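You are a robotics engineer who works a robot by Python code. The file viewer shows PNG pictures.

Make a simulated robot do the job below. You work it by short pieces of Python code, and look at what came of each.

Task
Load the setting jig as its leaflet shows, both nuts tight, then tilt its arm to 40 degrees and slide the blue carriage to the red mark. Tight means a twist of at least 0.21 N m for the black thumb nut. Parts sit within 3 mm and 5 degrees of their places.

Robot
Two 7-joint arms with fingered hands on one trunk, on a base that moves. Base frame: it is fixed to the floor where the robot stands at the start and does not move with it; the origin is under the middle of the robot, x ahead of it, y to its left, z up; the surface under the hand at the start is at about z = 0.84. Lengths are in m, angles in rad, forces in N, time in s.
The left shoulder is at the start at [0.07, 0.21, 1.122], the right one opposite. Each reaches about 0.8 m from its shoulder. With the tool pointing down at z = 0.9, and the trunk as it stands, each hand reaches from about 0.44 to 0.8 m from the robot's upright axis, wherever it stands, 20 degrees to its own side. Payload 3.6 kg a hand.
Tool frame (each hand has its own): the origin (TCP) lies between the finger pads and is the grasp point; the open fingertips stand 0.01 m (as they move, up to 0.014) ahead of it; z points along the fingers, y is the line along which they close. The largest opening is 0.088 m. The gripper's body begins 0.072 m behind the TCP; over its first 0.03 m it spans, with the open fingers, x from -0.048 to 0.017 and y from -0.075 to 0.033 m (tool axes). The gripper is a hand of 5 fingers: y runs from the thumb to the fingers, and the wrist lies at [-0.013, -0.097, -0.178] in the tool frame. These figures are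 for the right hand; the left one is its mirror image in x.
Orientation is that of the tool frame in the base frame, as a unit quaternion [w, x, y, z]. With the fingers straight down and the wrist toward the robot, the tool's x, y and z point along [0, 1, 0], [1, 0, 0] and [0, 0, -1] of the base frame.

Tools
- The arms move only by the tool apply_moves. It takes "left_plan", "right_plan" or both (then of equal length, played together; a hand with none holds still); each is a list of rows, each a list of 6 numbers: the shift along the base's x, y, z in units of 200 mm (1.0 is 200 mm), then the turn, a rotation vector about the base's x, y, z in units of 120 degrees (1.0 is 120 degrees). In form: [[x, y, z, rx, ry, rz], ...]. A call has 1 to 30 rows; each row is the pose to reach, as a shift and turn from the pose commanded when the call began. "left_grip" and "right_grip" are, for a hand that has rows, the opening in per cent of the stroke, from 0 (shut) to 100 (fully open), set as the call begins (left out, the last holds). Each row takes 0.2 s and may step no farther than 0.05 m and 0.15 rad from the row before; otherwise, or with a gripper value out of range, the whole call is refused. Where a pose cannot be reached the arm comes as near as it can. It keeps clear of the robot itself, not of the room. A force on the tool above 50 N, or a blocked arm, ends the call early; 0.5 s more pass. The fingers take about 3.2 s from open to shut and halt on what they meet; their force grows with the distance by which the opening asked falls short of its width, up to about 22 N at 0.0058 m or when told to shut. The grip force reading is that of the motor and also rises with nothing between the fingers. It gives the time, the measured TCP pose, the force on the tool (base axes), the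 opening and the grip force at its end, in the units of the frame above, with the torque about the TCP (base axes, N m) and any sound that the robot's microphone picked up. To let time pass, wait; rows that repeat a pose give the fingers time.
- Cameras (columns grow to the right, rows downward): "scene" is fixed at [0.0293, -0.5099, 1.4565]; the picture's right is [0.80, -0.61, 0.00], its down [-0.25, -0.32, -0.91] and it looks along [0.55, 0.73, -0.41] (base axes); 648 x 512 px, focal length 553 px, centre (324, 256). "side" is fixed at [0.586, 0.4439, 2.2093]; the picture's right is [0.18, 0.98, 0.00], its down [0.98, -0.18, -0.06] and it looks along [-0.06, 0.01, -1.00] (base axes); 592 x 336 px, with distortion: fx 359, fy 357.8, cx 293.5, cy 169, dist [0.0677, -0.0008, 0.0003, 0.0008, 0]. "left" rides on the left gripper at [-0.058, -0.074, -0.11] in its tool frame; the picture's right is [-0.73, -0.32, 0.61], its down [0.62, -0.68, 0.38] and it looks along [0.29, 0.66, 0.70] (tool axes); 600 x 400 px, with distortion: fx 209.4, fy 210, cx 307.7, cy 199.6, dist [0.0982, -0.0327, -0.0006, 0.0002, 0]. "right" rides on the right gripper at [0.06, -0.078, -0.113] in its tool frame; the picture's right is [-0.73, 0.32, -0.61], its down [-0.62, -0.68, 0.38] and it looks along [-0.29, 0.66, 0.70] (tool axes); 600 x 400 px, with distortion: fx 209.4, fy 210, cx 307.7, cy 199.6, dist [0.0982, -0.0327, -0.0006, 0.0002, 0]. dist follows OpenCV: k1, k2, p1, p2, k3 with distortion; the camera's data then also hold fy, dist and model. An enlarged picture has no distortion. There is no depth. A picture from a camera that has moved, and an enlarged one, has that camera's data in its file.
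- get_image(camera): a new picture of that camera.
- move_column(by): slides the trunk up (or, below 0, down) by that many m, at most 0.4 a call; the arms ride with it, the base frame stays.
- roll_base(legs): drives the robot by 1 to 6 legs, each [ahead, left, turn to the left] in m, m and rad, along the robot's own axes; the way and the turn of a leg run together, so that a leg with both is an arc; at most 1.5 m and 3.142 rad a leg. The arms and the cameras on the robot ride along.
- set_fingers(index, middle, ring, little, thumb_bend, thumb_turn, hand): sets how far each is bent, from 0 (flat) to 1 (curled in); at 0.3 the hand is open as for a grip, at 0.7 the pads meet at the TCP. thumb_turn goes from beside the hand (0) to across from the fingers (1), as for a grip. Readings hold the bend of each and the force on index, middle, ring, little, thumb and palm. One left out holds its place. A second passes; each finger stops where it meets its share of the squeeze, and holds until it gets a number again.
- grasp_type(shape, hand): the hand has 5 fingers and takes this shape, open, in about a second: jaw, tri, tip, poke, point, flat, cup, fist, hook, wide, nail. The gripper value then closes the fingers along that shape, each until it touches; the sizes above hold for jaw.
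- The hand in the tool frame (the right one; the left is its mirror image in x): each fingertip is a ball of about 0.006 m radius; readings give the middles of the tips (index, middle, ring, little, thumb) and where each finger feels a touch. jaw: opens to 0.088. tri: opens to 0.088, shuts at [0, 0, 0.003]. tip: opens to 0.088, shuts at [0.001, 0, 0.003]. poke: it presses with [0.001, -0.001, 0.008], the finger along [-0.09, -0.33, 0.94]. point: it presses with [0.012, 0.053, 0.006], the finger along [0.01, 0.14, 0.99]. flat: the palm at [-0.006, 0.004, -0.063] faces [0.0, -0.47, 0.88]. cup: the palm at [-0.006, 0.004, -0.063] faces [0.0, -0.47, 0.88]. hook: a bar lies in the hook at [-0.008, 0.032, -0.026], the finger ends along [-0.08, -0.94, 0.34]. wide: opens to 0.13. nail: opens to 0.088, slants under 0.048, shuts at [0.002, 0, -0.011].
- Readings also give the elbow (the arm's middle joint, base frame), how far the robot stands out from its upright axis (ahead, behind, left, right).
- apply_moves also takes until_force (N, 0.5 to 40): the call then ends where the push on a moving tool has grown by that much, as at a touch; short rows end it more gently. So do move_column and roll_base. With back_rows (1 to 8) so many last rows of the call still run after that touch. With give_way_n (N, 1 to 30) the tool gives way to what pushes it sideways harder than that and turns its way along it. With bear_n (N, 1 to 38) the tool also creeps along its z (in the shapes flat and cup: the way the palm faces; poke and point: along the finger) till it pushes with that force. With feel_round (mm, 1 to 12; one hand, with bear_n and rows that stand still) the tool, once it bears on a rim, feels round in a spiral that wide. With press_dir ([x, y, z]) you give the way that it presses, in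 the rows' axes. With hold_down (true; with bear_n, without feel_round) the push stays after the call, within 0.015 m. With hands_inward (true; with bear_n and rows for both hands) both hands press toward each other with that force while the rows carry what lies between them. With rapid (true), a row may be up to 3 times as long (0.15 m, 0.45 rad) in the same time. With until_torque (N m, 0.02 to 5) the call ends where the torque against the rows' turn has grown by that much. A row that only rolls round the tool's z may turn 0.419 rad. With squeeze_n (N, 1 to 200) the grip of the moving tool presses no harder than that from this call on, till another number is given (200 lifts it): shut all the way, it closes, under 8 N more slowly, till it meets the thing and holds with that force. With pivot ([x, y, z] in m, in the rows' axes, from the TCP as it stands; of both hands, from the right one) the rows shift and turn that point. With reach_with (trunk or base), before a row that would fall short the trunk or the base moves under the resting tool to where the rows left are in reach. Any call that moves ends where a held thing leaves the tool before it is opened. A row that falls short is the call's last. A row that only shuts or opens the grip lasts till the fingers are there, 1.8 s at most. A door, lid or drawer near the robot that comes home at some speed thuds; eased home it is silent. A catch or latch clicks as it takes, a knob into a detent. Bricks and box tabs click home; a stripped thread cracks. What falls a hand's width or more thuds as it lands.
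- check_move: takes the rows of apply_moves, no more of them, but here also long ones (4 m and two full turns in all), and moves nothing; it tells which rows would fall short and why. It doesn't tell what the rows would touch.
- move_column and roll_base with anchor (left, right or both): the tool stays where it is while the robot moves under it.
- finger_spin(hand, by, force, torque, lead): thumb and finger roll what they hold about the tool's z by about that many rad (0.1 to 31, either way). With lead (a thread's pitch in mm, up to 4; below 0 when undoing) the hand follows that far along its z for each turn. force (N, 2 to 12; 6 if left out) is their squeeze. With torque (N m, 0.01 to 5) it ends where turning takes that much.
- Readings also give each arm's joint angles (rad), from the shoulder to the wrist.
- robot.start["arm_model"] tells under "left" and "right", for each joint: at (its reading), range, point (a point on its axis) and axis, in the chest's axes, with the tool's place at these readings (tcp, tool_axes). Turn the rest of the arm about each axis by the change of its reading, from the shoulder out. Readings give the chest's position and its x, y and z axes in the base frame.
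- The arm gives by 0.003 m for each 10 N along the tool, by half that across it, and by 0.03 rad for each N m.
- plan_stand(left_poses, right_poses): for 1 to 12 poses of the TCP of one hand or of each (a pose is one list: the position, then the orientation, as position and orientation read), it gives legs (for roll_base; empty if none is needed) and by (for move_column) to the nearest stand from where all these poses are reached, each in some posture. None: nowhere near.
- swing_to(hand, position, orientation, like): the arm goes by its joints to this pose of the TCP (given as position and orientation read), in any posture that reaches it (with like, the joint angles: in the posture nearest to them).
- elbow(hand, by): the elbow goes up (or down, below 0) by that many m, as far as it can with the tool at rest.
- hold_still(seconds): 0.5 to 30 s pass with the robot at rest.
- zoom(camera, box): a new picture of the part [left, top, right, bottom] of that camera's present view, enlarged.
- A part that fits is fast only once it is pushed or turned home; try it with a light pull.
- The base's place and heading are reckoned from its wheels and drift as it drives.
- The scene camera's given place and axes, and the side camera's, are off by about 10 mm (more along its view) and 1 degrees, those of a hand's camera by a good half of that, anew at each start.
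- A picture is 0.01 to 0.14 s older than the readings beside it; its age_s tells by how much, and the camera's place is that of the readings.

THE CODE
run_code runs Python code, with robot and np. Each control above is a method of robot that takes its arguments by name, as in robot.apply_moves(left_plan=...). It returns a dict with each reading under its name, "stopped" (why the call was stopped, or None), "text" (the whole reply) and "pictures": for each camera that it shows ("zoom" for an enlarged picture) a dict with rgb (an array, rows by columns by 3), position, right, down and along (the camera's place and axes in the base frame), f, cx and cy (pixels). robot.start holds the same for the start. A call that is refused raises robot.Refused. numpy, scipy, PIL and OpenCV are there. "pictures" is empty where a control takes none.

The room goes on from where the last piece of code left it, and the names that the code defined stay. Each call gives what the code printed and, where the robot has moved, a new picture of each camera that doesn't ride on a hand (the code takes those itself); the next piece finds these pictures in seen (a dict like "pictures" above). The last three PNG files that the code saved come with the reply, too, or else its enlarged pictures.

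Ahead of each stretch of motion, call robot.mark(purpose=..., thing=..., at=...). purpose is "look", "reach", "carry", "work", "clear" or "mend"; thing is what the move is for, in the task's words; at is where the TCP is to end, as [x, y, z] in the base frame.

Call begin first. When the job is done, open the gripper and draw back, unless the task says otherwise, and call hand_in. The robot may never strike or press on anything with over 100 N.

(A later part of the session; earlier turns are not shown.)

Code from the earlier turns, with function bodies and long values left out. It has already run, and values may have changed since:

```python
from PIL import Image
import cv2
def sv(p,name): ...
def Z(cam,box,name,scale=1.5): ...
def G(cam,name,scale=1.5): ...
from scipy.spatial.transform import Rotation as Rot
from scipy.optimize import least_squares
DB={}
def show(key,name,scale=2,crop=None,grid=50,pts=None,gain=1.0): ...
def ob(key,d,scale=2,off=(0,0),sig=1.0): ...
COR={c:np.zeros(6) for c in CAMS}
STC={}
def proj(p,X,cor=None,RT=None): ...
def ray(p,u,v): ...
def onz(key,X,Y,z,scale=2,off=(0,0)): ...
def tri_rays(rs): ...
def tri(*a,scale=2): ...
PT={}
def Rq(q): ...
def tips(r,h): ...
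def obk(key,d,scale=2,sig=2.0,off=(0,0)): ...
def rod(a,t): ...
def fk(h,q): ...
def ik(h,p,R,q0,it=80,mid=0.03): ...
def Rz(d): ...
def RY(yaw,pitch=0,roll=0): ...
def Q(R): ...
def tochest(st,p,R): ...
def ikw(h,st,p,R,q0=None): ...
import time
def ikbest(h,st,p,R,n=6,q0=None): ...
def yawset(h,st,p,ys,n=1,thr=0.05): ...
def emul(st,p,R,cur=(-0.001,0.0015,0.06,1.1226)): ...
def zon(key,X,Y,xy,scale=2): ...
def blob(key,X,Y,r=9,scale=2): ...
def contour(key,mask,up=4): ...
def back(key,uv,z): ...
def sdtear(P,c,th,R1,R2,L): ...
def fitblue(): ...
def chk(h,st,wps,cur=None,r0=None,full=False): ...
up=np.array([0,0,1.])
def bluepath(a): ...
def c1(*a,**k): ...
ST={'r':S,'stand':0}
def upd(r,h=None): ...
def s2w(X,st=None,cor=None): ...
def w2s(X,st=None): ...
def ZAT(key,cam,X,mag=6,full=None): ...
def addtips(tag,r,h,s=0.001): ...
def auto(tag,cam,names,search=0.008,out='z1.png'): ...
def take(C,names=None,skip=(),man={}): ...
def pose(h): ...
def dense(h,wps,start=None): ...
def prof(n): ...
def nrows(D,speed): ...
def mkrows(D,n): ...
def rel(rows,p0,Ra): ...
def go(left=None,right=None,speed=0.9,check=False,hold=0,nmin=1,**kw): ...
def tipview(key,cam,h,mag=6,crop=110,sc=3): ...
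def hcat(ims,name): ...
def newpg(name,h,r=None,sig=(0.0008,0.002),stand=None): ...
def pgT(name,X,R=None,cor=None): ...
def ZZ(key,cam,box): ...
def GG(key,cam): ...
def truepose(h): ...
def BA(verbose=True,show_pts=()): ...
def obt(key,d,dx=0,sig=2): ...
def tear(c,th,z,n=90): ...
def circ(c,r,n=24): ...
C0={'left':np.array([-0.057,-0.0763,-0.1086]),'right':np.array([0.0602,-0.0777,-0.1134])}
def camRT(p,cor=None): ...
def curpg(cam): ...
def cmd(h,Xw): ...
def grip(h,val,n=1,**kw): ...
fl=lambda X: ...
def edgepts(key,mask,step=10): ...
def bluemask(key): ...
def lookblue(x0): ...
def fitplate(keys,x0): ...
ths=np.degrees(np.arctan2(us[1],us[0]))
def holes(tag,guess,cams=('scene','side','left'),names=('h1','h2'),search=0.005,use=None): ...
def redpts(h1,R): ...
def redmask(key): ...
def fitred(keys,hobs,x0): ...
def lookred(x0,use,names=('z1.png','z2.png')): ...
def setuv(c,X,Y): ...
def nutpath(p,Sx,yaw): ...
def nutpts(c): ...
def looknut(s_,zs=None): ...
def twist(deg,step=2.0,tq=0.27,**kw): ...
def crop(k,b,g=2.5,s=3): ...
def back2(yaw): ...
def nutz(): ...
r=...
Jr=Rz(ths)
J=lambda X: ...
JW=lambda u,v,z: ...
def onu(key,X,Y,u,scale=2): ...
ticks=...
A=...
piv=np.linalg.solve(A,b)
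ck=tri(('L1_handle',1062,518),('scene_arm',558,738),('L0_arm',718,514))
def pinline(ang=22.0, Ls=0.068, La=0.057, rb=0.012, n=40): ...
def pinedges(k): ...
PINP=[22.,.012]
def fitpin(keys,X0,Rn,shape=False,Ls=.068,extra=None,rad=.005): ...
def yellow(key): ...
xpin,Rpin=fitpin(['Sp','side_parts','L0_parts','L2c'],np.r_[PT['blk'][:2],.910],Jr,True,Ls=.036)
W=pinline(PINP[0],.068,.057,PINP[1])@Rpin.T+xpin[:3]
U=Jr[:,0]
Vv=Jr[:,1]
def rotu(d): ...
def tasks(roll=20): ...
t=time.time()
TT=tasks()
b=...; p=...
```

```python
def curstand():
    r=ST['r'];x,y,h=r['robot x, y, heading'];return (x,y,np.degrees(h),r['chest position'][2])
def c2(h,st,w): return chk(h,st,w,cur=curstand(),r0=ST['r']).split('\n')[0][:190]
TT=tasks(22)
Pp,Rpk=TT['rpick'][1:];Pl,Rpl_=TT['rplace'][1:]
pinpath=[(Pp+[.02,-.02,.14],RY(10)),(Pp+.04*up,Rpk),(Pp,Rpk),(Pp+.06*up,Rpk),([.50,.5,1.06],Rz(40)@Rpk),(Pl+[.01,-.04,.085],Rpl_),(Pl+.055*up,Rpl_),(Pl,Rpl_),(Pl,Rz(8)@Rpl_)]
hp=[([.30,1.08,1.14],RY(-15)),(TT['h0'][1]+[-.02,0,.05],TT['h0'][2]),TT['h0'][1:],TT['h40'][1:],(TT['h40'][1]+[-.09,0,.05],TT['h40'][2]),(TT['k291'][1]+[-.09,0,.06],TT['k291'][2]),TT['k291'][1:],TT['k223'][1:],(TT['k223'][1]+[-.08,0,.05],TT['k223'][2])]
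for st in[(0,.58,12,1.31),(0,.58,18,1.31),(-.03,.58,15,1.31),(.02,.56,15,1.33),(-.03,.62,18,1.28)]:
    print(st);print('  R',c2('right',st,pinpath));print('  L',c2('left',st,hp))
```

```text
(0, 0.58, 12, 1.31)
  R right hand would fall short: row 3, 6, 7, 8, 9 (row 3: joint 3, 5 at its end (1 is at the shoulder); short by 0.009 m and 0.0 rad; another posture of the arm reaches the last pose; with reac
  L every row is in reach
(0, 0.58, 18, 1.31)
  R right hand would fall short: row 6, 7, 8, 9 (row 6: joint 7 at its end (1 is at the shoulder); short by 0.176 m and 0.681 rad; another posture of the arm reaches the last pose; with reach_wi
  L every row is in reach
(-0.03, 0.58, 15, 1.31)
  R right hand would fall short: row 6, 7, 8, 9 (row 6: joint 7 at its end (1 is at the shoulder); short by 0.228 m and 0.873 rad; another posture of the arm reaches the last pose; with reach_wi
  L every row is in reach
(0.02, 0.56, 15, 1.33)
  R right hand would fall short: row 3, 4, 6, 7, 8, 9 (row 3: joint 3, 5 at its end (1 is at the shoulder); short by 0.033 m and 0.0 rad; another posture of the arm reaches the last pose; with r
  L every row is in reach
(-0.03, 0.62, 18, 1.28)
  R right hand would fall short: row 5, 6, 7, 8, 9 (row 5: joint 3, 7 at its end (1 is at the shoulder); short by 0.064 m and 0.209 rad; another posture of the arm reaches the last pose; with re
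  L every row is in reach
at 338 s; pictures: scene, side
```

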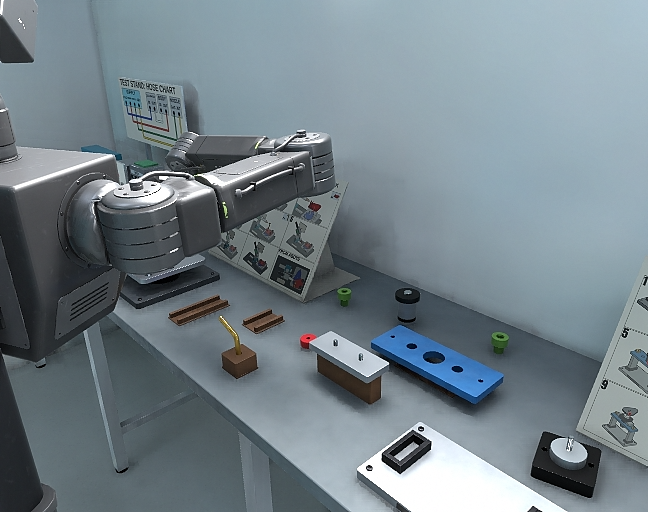

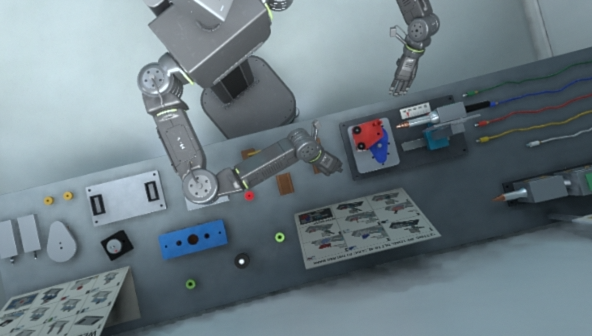

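```python
def pinp(roll):
    TT=tasks(roll);Pp,Rpk=TT['rpick'][1:];Pl,Rpl_=TT['rplace'][1:]
    return [(Pp+[.02,-.02,.14],RY(10)),(Pp+.04*up,Rpk),(Pp,Rpk),(Pp+.06*up,Rpk),([.50,.5,1.06],Rz(40)@Rpk),(Pl+[.01,-.04,.085],Rpl_),(Pl+.055*up,Rpl_),(Pl,Rpl_),(Pl,Rz(8)@Rpl_)]
def follow(h,st,w,q0):
    q=np.array(q0);o=[];prev=w[0]
    for p,R in w:
        v=Rot.from_matrix(R@prev[1].T).as_rotvec()
        for t in(.33,.66,1): q,e,mg=ikw(h,st,np.array(prev[0])*(1-t)+t*np.array(p),Rot.from_rotvec(v*t).as_matrix()@prev[1],q)
        prev=(p,R);o.append((q,mg if e<.001 else -1))
    return o
for st in[(0,.58,15,1.31),(0,.66,15,1.31)]:
    for roll in(0,10): print(st,roll,c2('right',st,pinp(roll)))
    for roll in(10,22):
        o=follow('right',st,pinp(roll),[0.6,1.2,-1.2,1.8,0.8,-1,1]);print('   other posture',roll,[round(float(m),2) for q,m in o],o[1][0].round(2),o[-2][0].round(2))
```

```text
(0, 0.58, 15, 1.31) 0 right hand would fall short: row 3, 6, 7, 8, 9 (row 3: joint 3, 5 at its end (1 is at the shoulder); short by 0.025 m and 0.0 rad; another posture of the arm reaches the last pose; with reac
(0, 0.58, 15, 1.31) 10 right hand would fall short: row 3, 6, 7, 8, 9 (row 3: joint 3, 5 at its end (1 is at the shoulder); short by 0.01 m and 0.0 rad; another posture of the arm reaches the last pose; with reach
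   other posture 10 [0.16, 0.27, 0.37, 0.23, 0.4, 0.43, 0.47, 0.49, 0.42] [ 0.47  1.73 -1.3   2.24  0.15 -0.5   1.74] [ 1.13  0.33 -1.46  1.45  1.53 -0.92 -0.34]
   other posture 22 [0.16, 0.37, 0.47, 0.33, 0.51, 0.33, 0.36, 0.38, 0.29] [ 0.8   1.75 -1.65  2.14  0.06 -0.21  1.89] [ 1.11  0.27 -1.42  1.26  1.78 -1.03 -0.48]
(0, 0.66, 15, 1.31) 0 right hand would fall short: row 6, 7, 8, 9 (row 6: joint 3, 7 at its end (1 is at the shoulder); short by 0.111 m and 0.419 rad; another posture of the arm reaches the last pose; with reach
(0, 0.66, 15, 1.31) 10 right hand would fall short: row 6, 7, 8, 9 (row 6: joint 7 at its end (1 is at the shoulder); short by 0.234 m and 0.89 rad; another posture of the arm reaches the last pose; with reach_wit
   other posture 10 [0.34, 0.44, 0.53, 0.4, 0.43, 0.42, 0.47, 0.5, 0.43] [ 0.72  1.84 -1.58  2.07  0.21 -0.21  1.62] [ 1.1   0.58 -1.44  1.67  1.56 -0.92 -0.38]
   other posture 22 [0.34, 0.57, 0.66, 0.53, 0.34, -1.0, -1.0, -1.0, -1.0] [ 0.37  1.84 -1.35  1.94  1.17  0.16  0.83] [-1.15  2.57  0.64  1.92 -0.23  0.39  2.01]
at 338 s; pictures: scene, side
```

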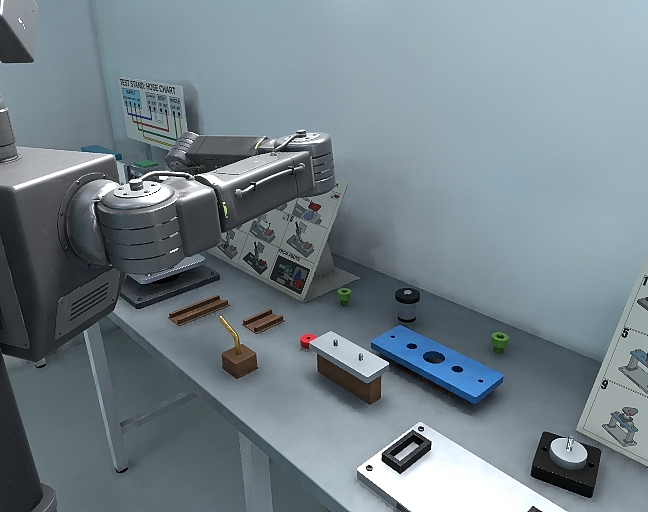

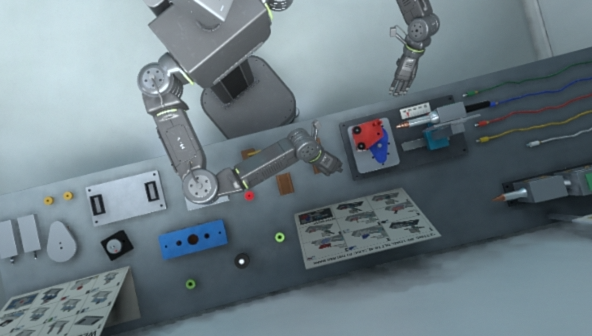

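```python
def pinposes(roll=18,pitch=18,s=.012):
    Rg=rotu(roll)@RY(ths,pitch);a=np.radians(PINP[0]);G=xpin[:3]+Rpin@np.array([0,s*np.cos(a),s*np.sin(a)])-.003*Rg[:,2]
    dR=Rz(90)@Jr@Rpin.T;O=np.r_[PT['j3'][:2],.971];return G,Rg,O+dR@(G-xpin[:3]),dR@Rg
def pinp(*a):
    Pp,Rpk,Pl,Rpl_=pinposes(*a)
    return [(Pp-.07*Rpk[:,2]+.03*up,Rpk),(Pp-.03*Rpk[:,2],Rpk),(Pp,Rpk),(Pp+.06*up,Rpk),([.50,.5,1.06],Rz(40)@Rpk),(Pl+[.01,-.04,.085],Rpl_),(Pl+.055*up,Rpl_),(Pl,Rpl_),(Pl,Rz(8)@Rpl_)]
for st in[(0,.59,15,1.31),(-.04,.6,15,1.31),(-.04,.62,15,1.26),(-.07,.6,15,1.26)]:
    o=follow('right',st,pinp(),[0.47,1.73,-1.3,2.24,0.15,-0.5,1.74]);print(st,[round(float(m),2) for q,m in o],o[0][0].round(2),o[2][0].round(2),o[-2][0].round(2))
    print('  L',c2('left',st,hp))
```

```text
(0, 0.59, 15, 1.31) [0.18, 0.24, 0.25, 0.25, 0.36, 0.47, 0.53, 0.53, 0.42] [ 1.37  2.07 -2.18  2.34 -0.52 -0.32  2.14] [ 0.17  1.61 -1.32  2.1  -0.96 -0.73  2.75] [ 0.84  0.41 -1.15  1.46  1.69 -0.88 -0.59]
  L every row is in reach
(-0.04, 0.6, 15, 1.31) [0.28, 0.25, 0.25, 0.36, 0.52, 0.4, 0.45, 0.46, 0.34] [ 1.35  1.97 -2.09  2.23 -0.42 -0.29  2.14] [ 0.14  1.58 -1.18  1.99 -0.92 -0.6   2.75] [ 0.88  0.38 -1.11  1.29  1.79 -0.96 -0.73]
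  L every row is in reach
(-0.04, 0.62, 15, 1.26) [0.24, 0.36, 0.33, 0.29, 0.48, -1.0, -1.0, -1.0, -1.0] [ 1.26  2.09 -1.86  2.27  0.12 -0.18  1.67] [ 0.93  1.75 -1.85  2.09 -0.85 -0.45  2.67] [-1.15  2.57  0.67  1.85  0.38  0.38  1.47]
  L every row is in reach
(-0.07, 0.6, 15, 1.26) [0.27, 0.39, 0.46, 0.33, 0.59, 0.33, 0.38, 0.4, 0.27] [ 1.17  1.96 -1.75  2.24  0.06 -0.27  1.81] [ 0.7   1.66 -1.56  2.05 -0.67 -0.46  2.55] [ 1.01  0.38 -1.12  1.24  1.87 -1.02 -0.71]
  L every row is in reach
at 338 s; pictures: scene, side
```

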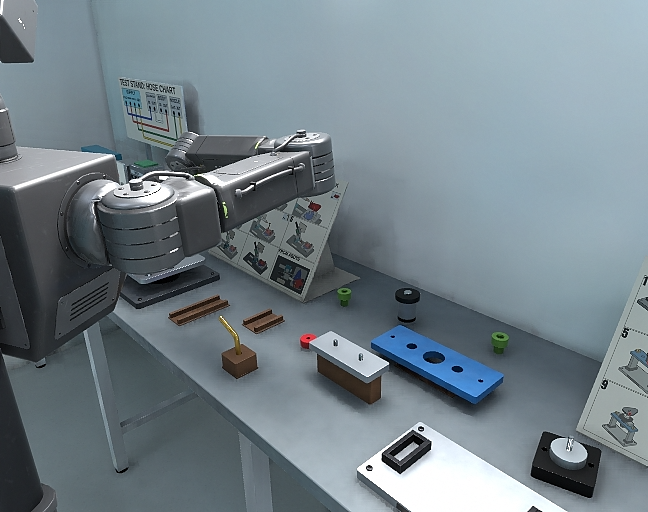

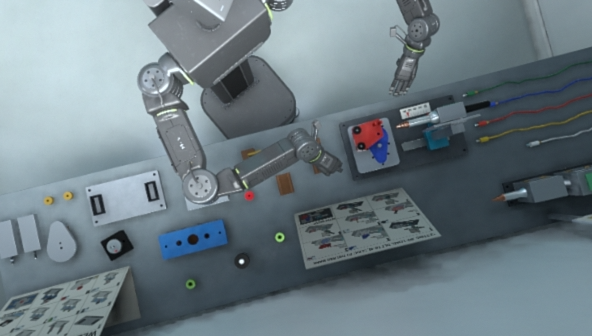

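```python
stB=(-.06,.60,15,1.281);stA=curstand()[:3]+(1.281,)
Pp,Rpk,Pl,Rpl_=pinposes()
hov=Pp-.06*Rpk[:,2]+.045*up
qh,e,mg=ikw('right',stB,hov,Rpk,[1.17,1.96,-1.75,2.24,0.06,-0.27,1.81]);print(qh,e,mg)
e_=emul(stB,hov,Rpk,stA);print(e_)
q0=np.array(ST['r']['right_joint angles'])
for t in np.linspace(0,1,9):
    x,R,P,A=fk('right',q0*(1-t)+qh*t);w=lambda a:(Rz(stA[2])@a+[stA[0],stA[1],stA[3]]).round(2)
    print(round(t,2),'tcp',w(x),'cam',w(x+R@C0['right']),'wrist',w(P[5]),'elbow',w(P[3]))
```

```text
[ 1.2434  1.9559 -1.8616  2.2462 -0.0583 -0.2841  1.8816] 9.626347788838915e-05 0.26702484222999123
[0.6156141005756007, 0.105961756722317, 1.0171933093242298, -0.03718629222853605, 0.5823442359153541, 0.7830258230032388, 0.21532053101494306]
0.0 tcp [0.52 0.57 1.1 ] cam [0.42 0.54 1.21] wrist [0.47 0.48 1.27] elbow [0.54 0.2  1.3 ]
0.12 tcp [0.51 0.53 1.07] cam [0.48 0.52 1.22] wrist [0.51 0.43 1.25] elbow [0.55 0.14 1.28]
0.25 tcp [0.51 0.5  1.07] cam [0.56 0.47 1.21] wrist [0.55 0.37 1.22] elbow [0.54 0.08 1.27]
0.38 tcp [0.54 0.46 1.08] cam [0.62 0.38 1.17] wrist [0.57 0.3  1.2 ] elbow [0.53 0.02 1.26]
0.5 tcp [0.58 0.41 1.07] cam [0.64 0.28 1.11] wrist [0.58 0.24 1.18] elbow [ 0.5  -0.03  1.26]
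0.62 tcp [0.61 0.35 1.06] cam [0.6  0.2  1.07] wrist [0.57 0.17 1.16] elbow [ 0.46 -0.08  1.26]
0.75 tcp [0.62 0.27 1.04] cam [0.54 0.15 1.06] wrist [0.55 0.11 1.15] elbow [ 0.42 -0.12  1.27]
0.88 tcp [0.62 0.19 1.03] cam [0.5  0.12 1.08] wrist [0.53 0.05 1.14] elbow [ 0.37 -0.15  1.28]
1.0 tcp [0.61 0.1  1.02] cam [0.5  0.1  1.12] wrist [0.49 0.   1.15] elbow [ 0.31 -0.17  1.3 ]
at 338 s; pictures: none, as the robot has not moved
```

```python
robot.mark(purpose='reach',thing='brass pin',at=fl(w2s(Pp)))
upd(robot.move_column(by=0.05))
r=upd(robot.swing_to(hand='right',position=e_[:3],orientation=e_[3:],like=fl(qh)),'right');print(r['right_joint angles'])
if not r['stopped']:
    cs_=curstand();th=np.radians(stB[2]-cs_[2]);V=np.array([[np.sin(th),-(1-np.cos(th))],[1-np.cos(th),np.sin(th)]])/th
    al=np.linalg.solve(V,(Rz(cs_[2]).T@[stB[0]-cs_[0],stB[1]-cs_[1],0])[:2])
    r=upd(robot.roll_base(legs=[[float(al[0]),float(al[1]),float(th)]]),['left','right']);print(curstand())
    ST['stand']=2;STC[2]=STC[1];COR['st2']=COR['st1'].copy()
    Cb=auto('R15','right',['rd','j3','b1','b2','nB','blk','pinend','g2','dm'],0.01,'z1.png');Ca=auto('L15','left',['j3','b1','c2','c3','nB','noz','sc2','sc3','sc4','bx1','pl1','pl2'],0.008,'z2.png')
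    hcat([Image.fromarray(DB[k]['rgb'].astype(np.uint8)) for k in('L15_full','R15_full')],'z3.png')
```

```text
t 339.2 stopped None
t 343.6 stopped None
  right [0.6152, 0.1067, 1.0178] yaw 13.9 z [ 0.19   0.377 -0.906] F [0.6, 0.4, 0.4] T [-0.01, 0.04, 0.02] gap 0.0402 ff 0.0 [0.0, 0.0, 0.0, 0.0, 0.0, 0.1]
[1.232, 1.95, -1.84, 2.231, -0.024, -0.272, 1.859]
t 346.1 stopped None
  left [0.2772, 1.1011, 1.0382] yaw -36.9 z [ 0.003 -0.005 -1.   ] F [1.2, 1.2, 0.6] T [-0.01, 0.0, 0.02] gap 0.0954 ff 0.0 [0.1, 0.0, 0.0, 0.0, 0.0, 0.0]
  right [0.4162, 0.2908, 1.0161] yaw -1.4 z [ 0.283  0.315 -0.906] F [0.4, 0.2, -0.5] T [-0.02, 0.01, 0.03] gap 0.0402 ff 0.0 [0.0, 0.0, 0.0, 0.1, 0.1, 0.1]
(-0.0623, 0.6019, np.float64(15.2406773504799), 1.2809)
at 346 s; pictures: scene, side, z1.png, z2.png, z3.png
```

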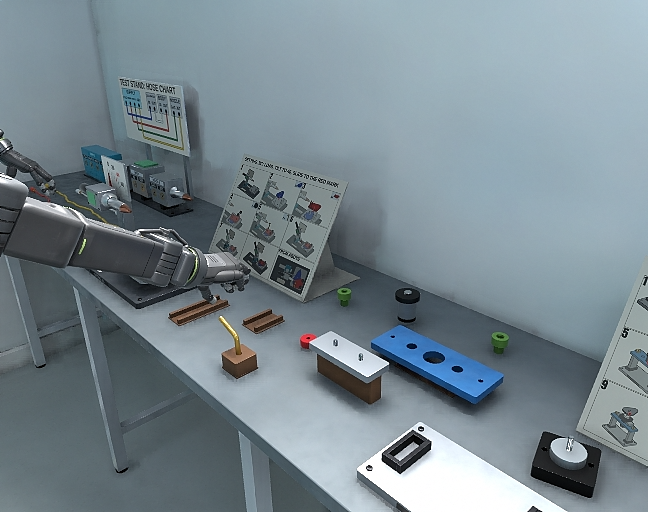

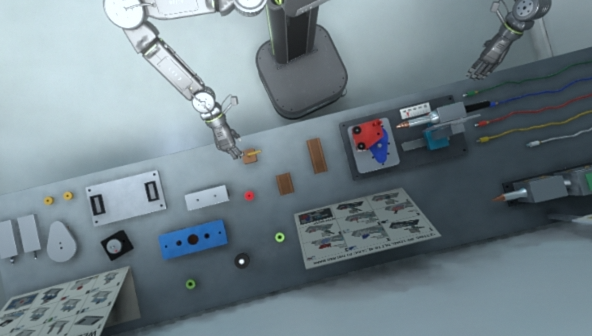

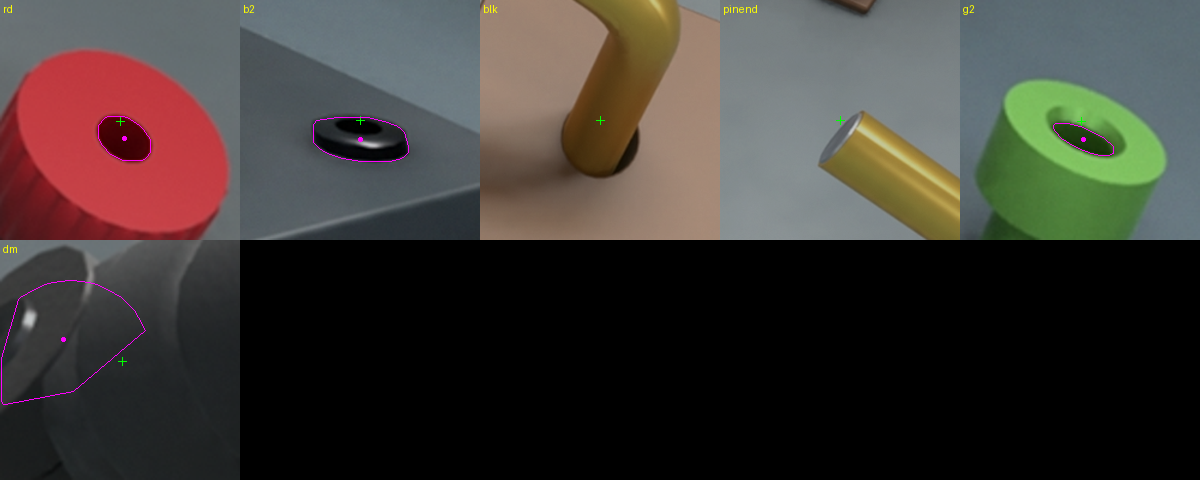

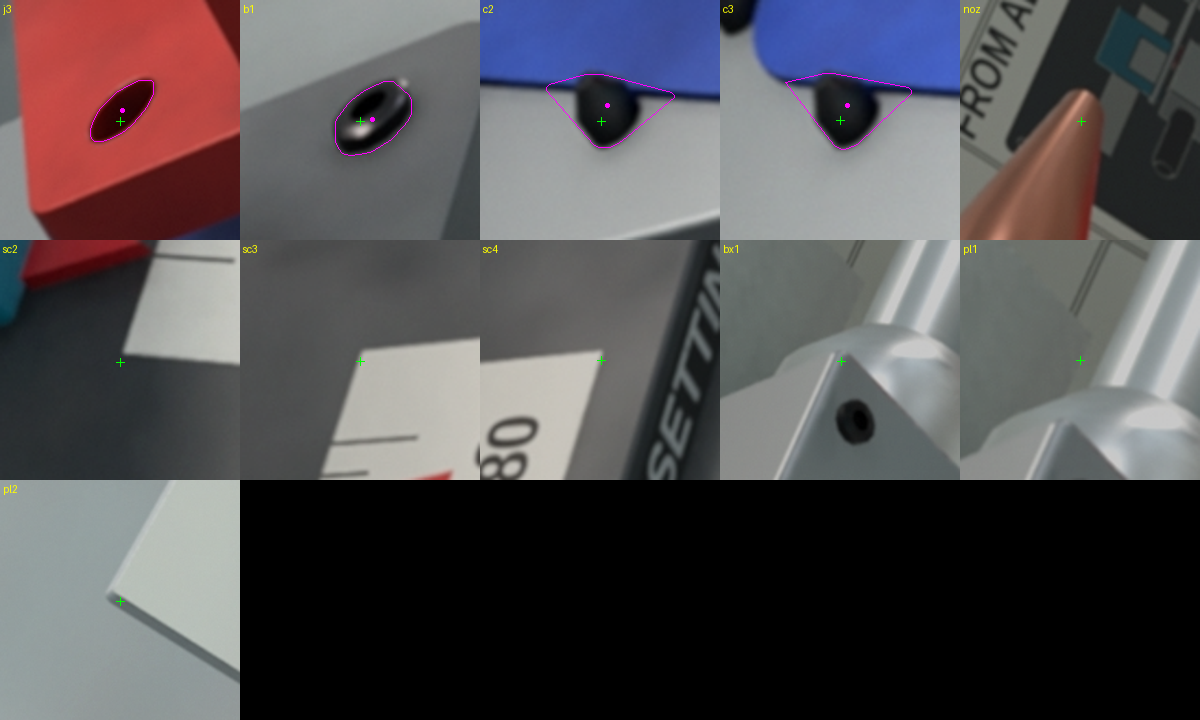

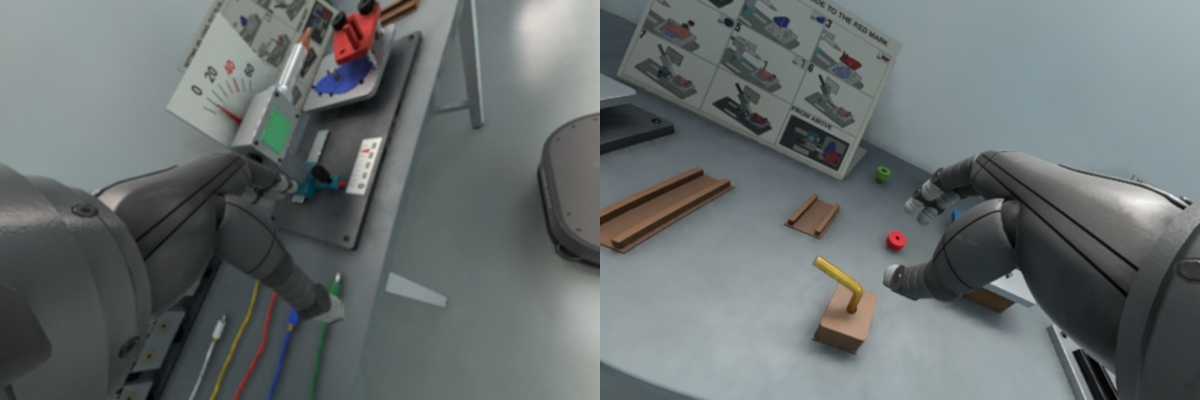

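```python
take(Cb,names=['rd'],man=dict(b2=(359,126),blk=(600,139),pinend=(841,138),g2=(1086,131)))
take(Ca,names=['j3'],man=dict(b1=(367,110),sc2=(123,353),sc3=(362,351),sc4=(603,351),pl2=(113,592)))
BA(1)
import inspect
print(COR['st2'],COR['st1'])
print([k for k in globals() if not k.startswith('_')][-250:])
```

```text
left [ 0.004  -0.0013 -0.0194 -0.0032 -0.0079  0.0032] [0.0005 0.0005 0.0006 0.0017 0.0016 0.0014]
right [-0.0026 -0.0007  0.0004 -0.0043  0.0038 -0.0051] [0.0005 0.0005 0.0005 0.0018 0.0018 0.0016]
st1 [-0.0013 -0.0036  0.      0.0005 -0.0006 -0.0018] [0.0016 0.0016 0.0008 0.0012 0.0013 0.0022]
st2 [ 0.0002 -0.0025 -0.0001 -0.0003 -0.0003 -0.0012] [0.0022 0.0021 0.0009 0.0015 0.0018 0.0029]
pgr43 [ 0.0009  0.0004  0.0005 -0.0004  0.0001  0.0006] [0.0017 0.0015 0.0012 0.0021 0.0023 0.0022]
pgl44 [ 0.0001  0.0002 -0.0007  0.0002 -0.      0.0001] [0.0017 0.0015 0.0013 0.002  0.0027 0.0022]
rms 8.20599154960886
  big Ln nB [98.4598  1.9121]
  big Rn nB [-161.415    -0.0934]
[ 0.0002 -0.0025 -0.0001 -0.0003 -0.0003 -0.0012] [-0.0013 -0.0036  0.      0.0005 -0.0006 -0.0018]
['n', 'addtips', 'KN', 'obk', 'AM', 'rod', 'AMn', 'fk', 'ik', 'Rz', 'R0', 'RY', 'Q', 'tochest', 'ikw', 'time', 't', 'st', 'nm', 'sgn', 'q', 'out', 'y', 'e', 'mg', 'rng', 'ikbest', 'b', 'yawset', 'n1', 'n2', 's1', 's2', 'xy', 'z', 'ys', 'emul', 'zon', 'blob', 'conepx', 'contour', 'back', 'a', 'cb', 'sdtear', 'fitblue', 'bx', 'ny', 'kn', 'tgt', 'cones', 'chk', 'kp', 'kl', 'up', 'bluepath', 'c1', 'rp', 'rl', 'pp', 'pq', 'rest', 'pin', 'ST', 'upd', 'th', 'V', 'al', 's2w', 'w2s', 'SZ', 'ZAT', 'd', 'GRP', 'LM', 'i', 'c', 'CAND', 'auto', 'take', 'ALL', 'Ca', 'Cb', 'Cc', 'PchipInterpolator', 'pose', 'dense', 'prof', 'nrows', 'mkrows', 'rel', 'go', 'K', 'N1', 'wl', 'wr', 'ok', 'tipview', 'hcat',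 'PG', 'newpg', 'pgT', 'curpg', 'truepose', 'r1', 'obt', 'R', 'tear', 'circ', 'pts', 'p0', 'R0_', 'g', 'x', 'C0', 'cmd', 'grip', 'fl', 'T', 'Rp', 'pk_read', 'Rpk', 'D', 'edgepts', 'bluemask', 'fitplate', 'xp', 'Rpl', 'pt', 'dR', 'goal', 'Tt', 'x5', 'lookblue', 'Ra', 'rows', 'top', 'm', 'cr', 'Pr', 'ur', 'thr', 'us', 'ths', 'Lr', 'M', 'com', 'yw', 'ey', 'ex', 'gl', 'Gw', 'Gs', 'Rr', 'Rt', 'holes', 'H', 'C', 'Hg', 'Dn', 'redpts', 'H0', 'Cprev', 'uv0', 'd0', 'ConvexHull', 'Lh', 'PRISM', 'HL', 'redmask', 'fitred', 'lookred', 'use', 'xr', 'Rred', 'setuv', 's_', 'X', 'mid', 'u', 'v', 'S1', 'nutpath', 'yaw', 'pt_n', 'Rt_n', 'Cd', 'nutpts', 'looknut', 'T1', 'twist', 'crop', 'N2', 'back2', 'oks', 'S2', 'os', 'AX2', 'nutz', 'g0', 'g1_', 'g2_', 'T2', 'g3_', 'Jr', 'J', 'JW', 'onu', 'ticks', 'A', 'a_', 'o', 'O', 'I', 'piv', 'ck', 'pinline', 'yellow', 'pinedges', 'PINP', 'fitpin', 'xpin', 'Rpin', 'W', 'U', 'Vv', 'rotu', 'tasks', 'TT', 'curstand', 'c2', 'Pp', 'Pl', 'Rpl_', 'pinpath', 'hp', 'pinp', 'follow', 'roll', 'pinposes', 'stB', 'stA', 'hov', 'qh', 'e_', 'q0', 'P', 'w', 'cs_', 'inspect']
at 346 s; pictures: none, as the robot has not moved
```

```python
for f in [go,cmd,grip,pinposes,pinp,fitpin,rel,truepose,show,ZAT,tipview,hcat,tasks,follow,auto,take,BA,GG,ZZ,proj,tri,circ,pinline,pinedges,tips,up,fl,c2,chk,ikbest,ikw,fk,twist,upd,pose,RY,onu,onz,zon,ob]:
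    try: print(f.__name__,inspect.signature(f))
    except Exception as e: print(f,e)
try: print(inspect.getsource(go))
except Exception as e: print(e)
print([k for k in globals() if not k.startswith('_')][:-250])
print(pinposes())
print(pinp())
print(pose('right'),truepose('right'))
```

```text
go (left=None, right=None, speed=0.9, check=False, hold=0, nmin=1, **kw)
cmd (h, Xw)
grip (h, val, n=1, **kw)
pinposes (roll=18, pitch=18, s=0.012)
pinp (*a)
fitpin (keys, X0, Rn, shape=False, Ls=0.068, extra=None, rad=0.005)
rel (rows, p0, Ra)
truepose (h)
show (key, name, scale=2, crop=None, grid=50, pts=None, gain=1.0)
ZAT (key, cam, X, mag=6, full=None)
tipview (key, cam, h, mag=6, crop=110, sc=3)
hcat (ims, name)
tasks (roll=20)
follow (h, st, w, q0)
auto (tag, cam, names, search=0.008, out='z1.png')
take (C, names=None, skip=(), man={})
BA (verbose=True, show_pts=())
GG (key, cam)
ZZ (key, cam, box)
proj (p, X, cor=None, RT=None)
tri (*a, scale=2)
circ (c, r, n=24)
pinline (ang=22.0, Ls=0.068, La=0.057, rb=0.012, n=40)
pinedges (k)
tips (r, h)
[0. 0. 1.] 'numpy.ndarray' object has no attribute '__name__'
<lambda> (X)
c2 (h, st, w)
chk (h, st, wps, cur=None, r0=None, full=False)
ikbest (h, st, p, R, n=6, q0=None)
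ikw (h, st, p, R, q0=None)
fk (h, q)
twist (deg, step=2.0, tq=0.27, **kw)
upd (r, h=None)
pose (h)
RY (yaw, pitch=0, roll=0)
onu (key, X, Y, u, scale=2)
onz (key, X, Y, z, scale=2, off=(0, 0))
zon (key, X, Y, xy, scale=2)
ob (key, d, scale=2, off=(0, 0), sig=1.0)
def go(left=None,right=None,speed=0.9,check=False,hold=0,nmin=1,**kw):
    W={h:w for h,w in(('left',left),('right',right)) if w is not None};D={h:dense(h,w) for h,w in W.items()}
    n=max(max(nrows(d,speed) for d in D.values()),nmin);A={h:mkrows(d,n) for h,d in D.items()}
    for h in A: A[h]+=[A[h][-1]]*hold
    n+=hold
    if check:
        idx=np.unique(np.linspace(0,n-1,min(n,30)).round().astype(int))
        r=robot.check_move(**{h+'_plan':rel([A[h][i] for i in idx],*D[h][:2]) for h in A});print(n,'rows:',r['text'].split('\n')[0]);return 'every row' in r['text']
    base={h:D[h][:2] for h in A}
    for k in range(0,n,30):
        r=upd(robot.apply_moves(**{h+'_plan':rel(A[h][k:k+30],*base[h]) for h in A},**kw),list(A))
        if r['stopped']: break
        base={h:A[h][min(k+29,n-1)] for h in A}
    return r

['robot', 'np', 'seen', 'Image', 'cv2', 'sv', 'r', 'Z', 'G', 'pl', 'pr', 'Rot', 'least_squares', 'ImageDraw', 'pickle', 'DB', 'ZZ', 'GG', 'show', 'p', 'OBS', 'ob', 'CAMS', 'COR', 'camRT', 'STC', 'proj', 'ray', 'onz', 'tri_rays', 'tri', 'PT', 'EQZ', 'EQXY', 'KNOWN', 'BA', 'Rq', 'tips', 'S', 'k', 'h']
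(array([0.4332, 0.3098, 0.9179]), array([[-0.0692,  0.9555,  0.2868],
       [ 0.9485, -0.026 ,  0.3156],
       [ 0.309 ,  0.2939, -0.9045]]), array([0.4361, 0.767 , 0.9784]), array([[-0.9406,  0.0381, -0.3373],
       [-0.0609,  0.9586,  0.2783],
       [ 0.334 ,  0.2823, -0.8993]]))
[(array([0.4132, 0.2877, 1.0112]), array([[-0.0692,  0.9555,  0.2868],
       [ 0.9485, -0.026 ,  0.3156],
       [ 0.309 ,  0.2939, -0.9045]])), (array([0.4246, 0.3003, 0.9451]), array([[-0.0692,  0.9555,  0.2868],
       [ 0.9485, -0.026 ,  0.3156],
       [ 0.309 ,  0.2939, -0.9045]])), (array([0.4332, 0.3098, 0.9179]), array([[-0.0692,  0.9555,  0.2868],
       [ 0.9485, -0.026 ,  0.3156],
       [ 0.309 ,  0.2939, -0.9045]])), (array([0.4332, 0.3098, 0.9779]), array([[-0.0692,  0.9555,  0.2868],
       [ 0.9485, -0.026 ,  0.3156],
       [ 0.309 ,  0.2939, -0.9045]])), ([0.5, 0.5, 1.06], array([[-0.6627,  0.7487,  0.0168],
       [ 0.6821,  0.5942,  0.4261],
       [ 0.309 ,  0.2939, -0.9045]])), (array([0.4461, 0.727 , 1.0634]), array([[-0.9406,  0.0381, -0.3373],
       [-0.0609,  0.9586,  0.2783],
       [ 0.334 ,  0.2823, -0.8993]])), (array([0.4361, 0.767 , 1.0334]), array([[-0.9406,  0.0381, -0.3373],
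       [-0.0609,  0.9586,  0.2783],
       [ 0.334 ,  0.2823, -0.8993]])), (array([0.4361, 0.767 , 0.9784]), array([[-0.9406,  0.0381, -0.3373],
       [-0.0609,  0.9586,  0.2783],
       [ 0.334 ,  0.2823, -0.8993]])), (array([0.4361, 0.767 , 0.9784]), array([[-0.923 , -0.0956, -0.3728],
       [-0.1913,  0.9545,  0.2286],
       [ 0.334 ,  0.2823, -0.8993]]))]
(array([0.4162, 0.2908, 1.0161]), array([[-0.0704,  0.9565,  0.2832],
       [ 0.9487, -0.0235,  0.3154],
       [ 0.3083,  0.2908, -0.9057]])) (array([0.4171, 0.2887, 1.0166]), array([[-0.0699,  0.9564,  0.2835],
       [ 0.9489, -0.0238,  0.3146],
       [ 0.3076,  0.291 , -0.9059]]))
at 346 s; pictures: none, as the robot has not moved
```

```python
c=xpin[:3]+np.array([0,.015,-.005])
ZAT('pR','right',c,2.5);ZAT('pS','scene',c,6);ZAT('pD','side',c,6)
ims=[]
for k in['pR','pS','pD']:
    show(k,k+'.png',2)
```

```text
at 346 s; pictures: pR.png, pS.png, pD.png
```

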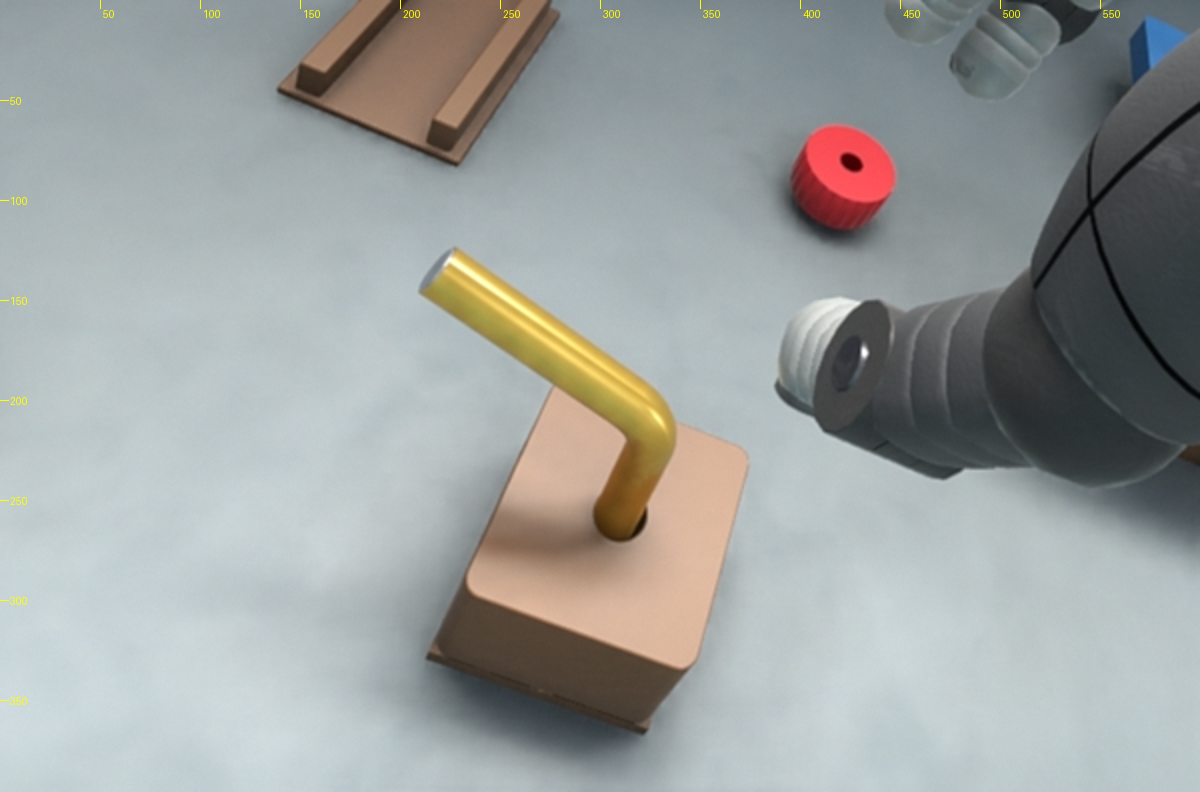

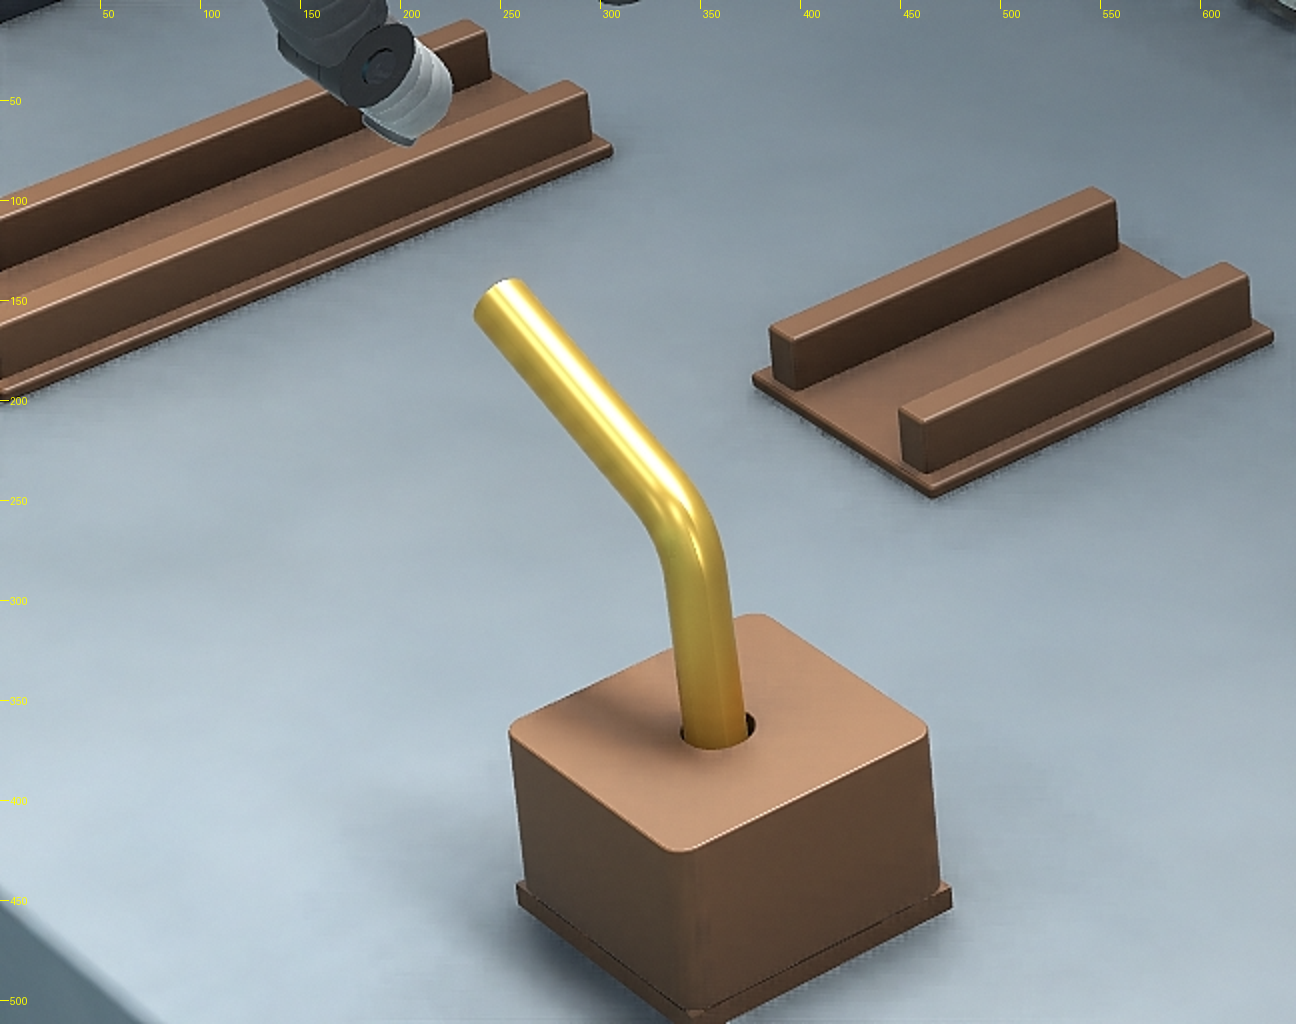

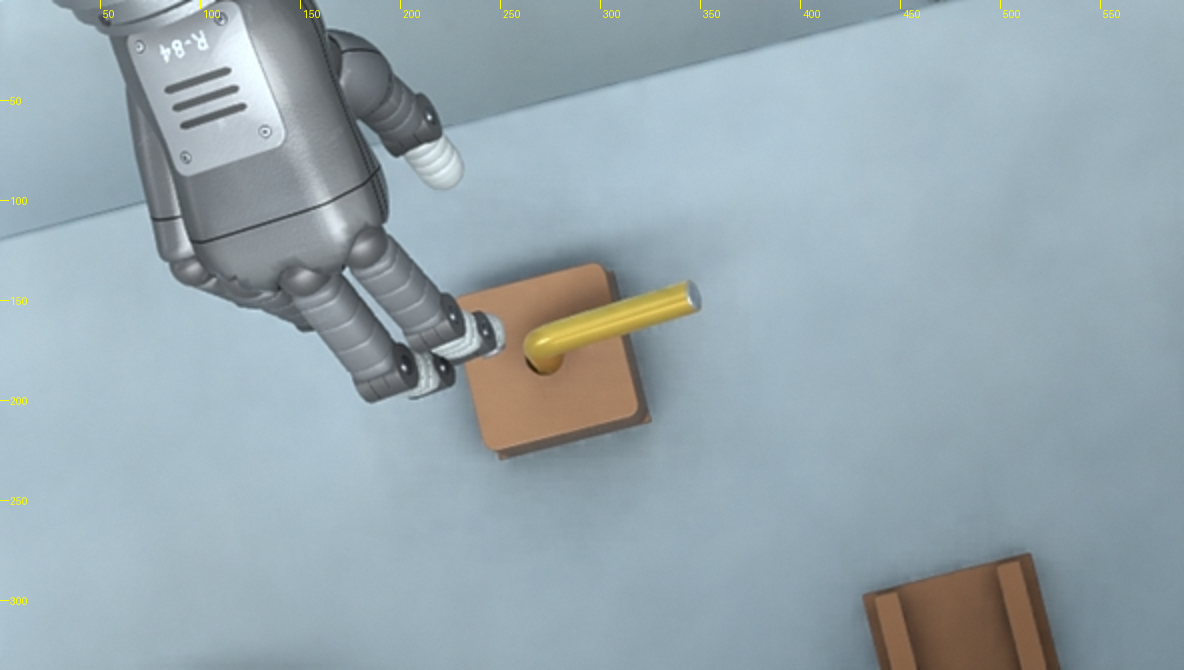

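```python
print(xpin,Rpin,PINP)
x_,R_=fitpin(['pR','pS','pD'],xpin[:3],Rpin)
print(R_)
xp_old=(xpin.copy(),Rpin.copy())
xpin,Rpin=x_,R_
w=pinp()
print(w[2][0],w[7][0])
go(right=[(cmd('right',p),R) for p,R in w[1:]],check=True)
r=ST['r'];print({k:r[k] for k in r if k.startswith('right')})
```

```text
[ 0.435   0.2996  0.9108 -0.0257 -0.0112  0.0049 23.0715  0.013 ] [[ 0.9969 -0.0775 -0.0113]
 [ 0.0778  0.9966  0.0256]
 [ 0.0093 -0.0264  0.9996]] [np.float64(23.071489268456), np.float64(0.013006275396829877)]
inl 0.78 [0.4345 0.2992 0.9114] [-1.2639  0.0116 -1.1521] []
[[ 0.9983 -0.0575 -0.0103]
 [ 0.0579  0.9972  0.0479]
 [ 0.0076 -0.0484  0.9988]]
[0.433  0.3094 0.9183] [0.4362 0.767  0.9784]
21 rows: every row is in reach
{'right_position': [0.4162, 0.2908, 1.0161], 'right_orientation': [-0.009, 0.682, 0.699, 0.217], 'right_contact_force': [0.4, 0.2, -0.5], 'right_wrist_torque': [-0.02, 0.01, 0.03], 'right_finger_gap': 0.0402, 'right_finger_force': 0.0, 'right_shape': 'tri', 'right_bend': [0.51, 0.51, 0.95, 0.96, 0.52, 1.0], 'right_finger forces': [0.0, 0.0, 0.0, 0.1, 0.1, 0.1], 'right_fingertips': [[0.0071, 0.026, 0.0039], [-0.007, 0.0262, 0.0029], [-0.0214, -0.0066, -0.0462], [-0.0315, -0.0071, -0.0517], [-0.0004, -0.0273, 0.0032]], 'right_joint angles': [1.236, 1.95, -1.841, 2.229, -0.026, -0.272, 1.859], 'right_elbow': [0.0545, 0.1121, 1.3025]}
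at 346 s; pictures: scene, side
```

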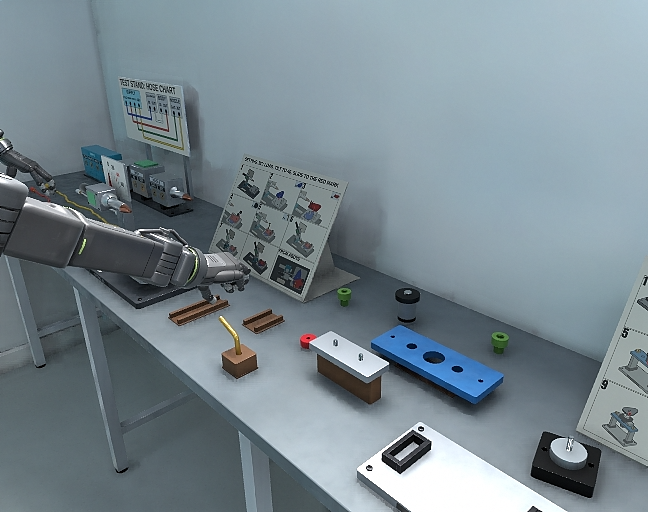

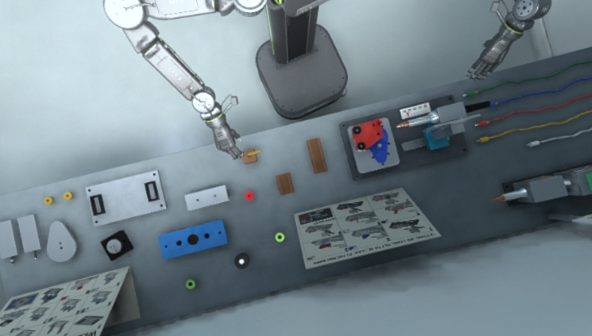

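```python
ZZ('lf1','scene',[205,145,365,305]);show('lf1','a.png',2,grid=0)
ZZ('lf2','scene',[205,205,325,300]);show('lf2','b.png',2,grid=0)
ZZ('jg','side',[335,95,495,185]);show('jg','c.png',2,grid=0)
```

```text
at 346 s; pictures: a.png, b.png, c.png
```

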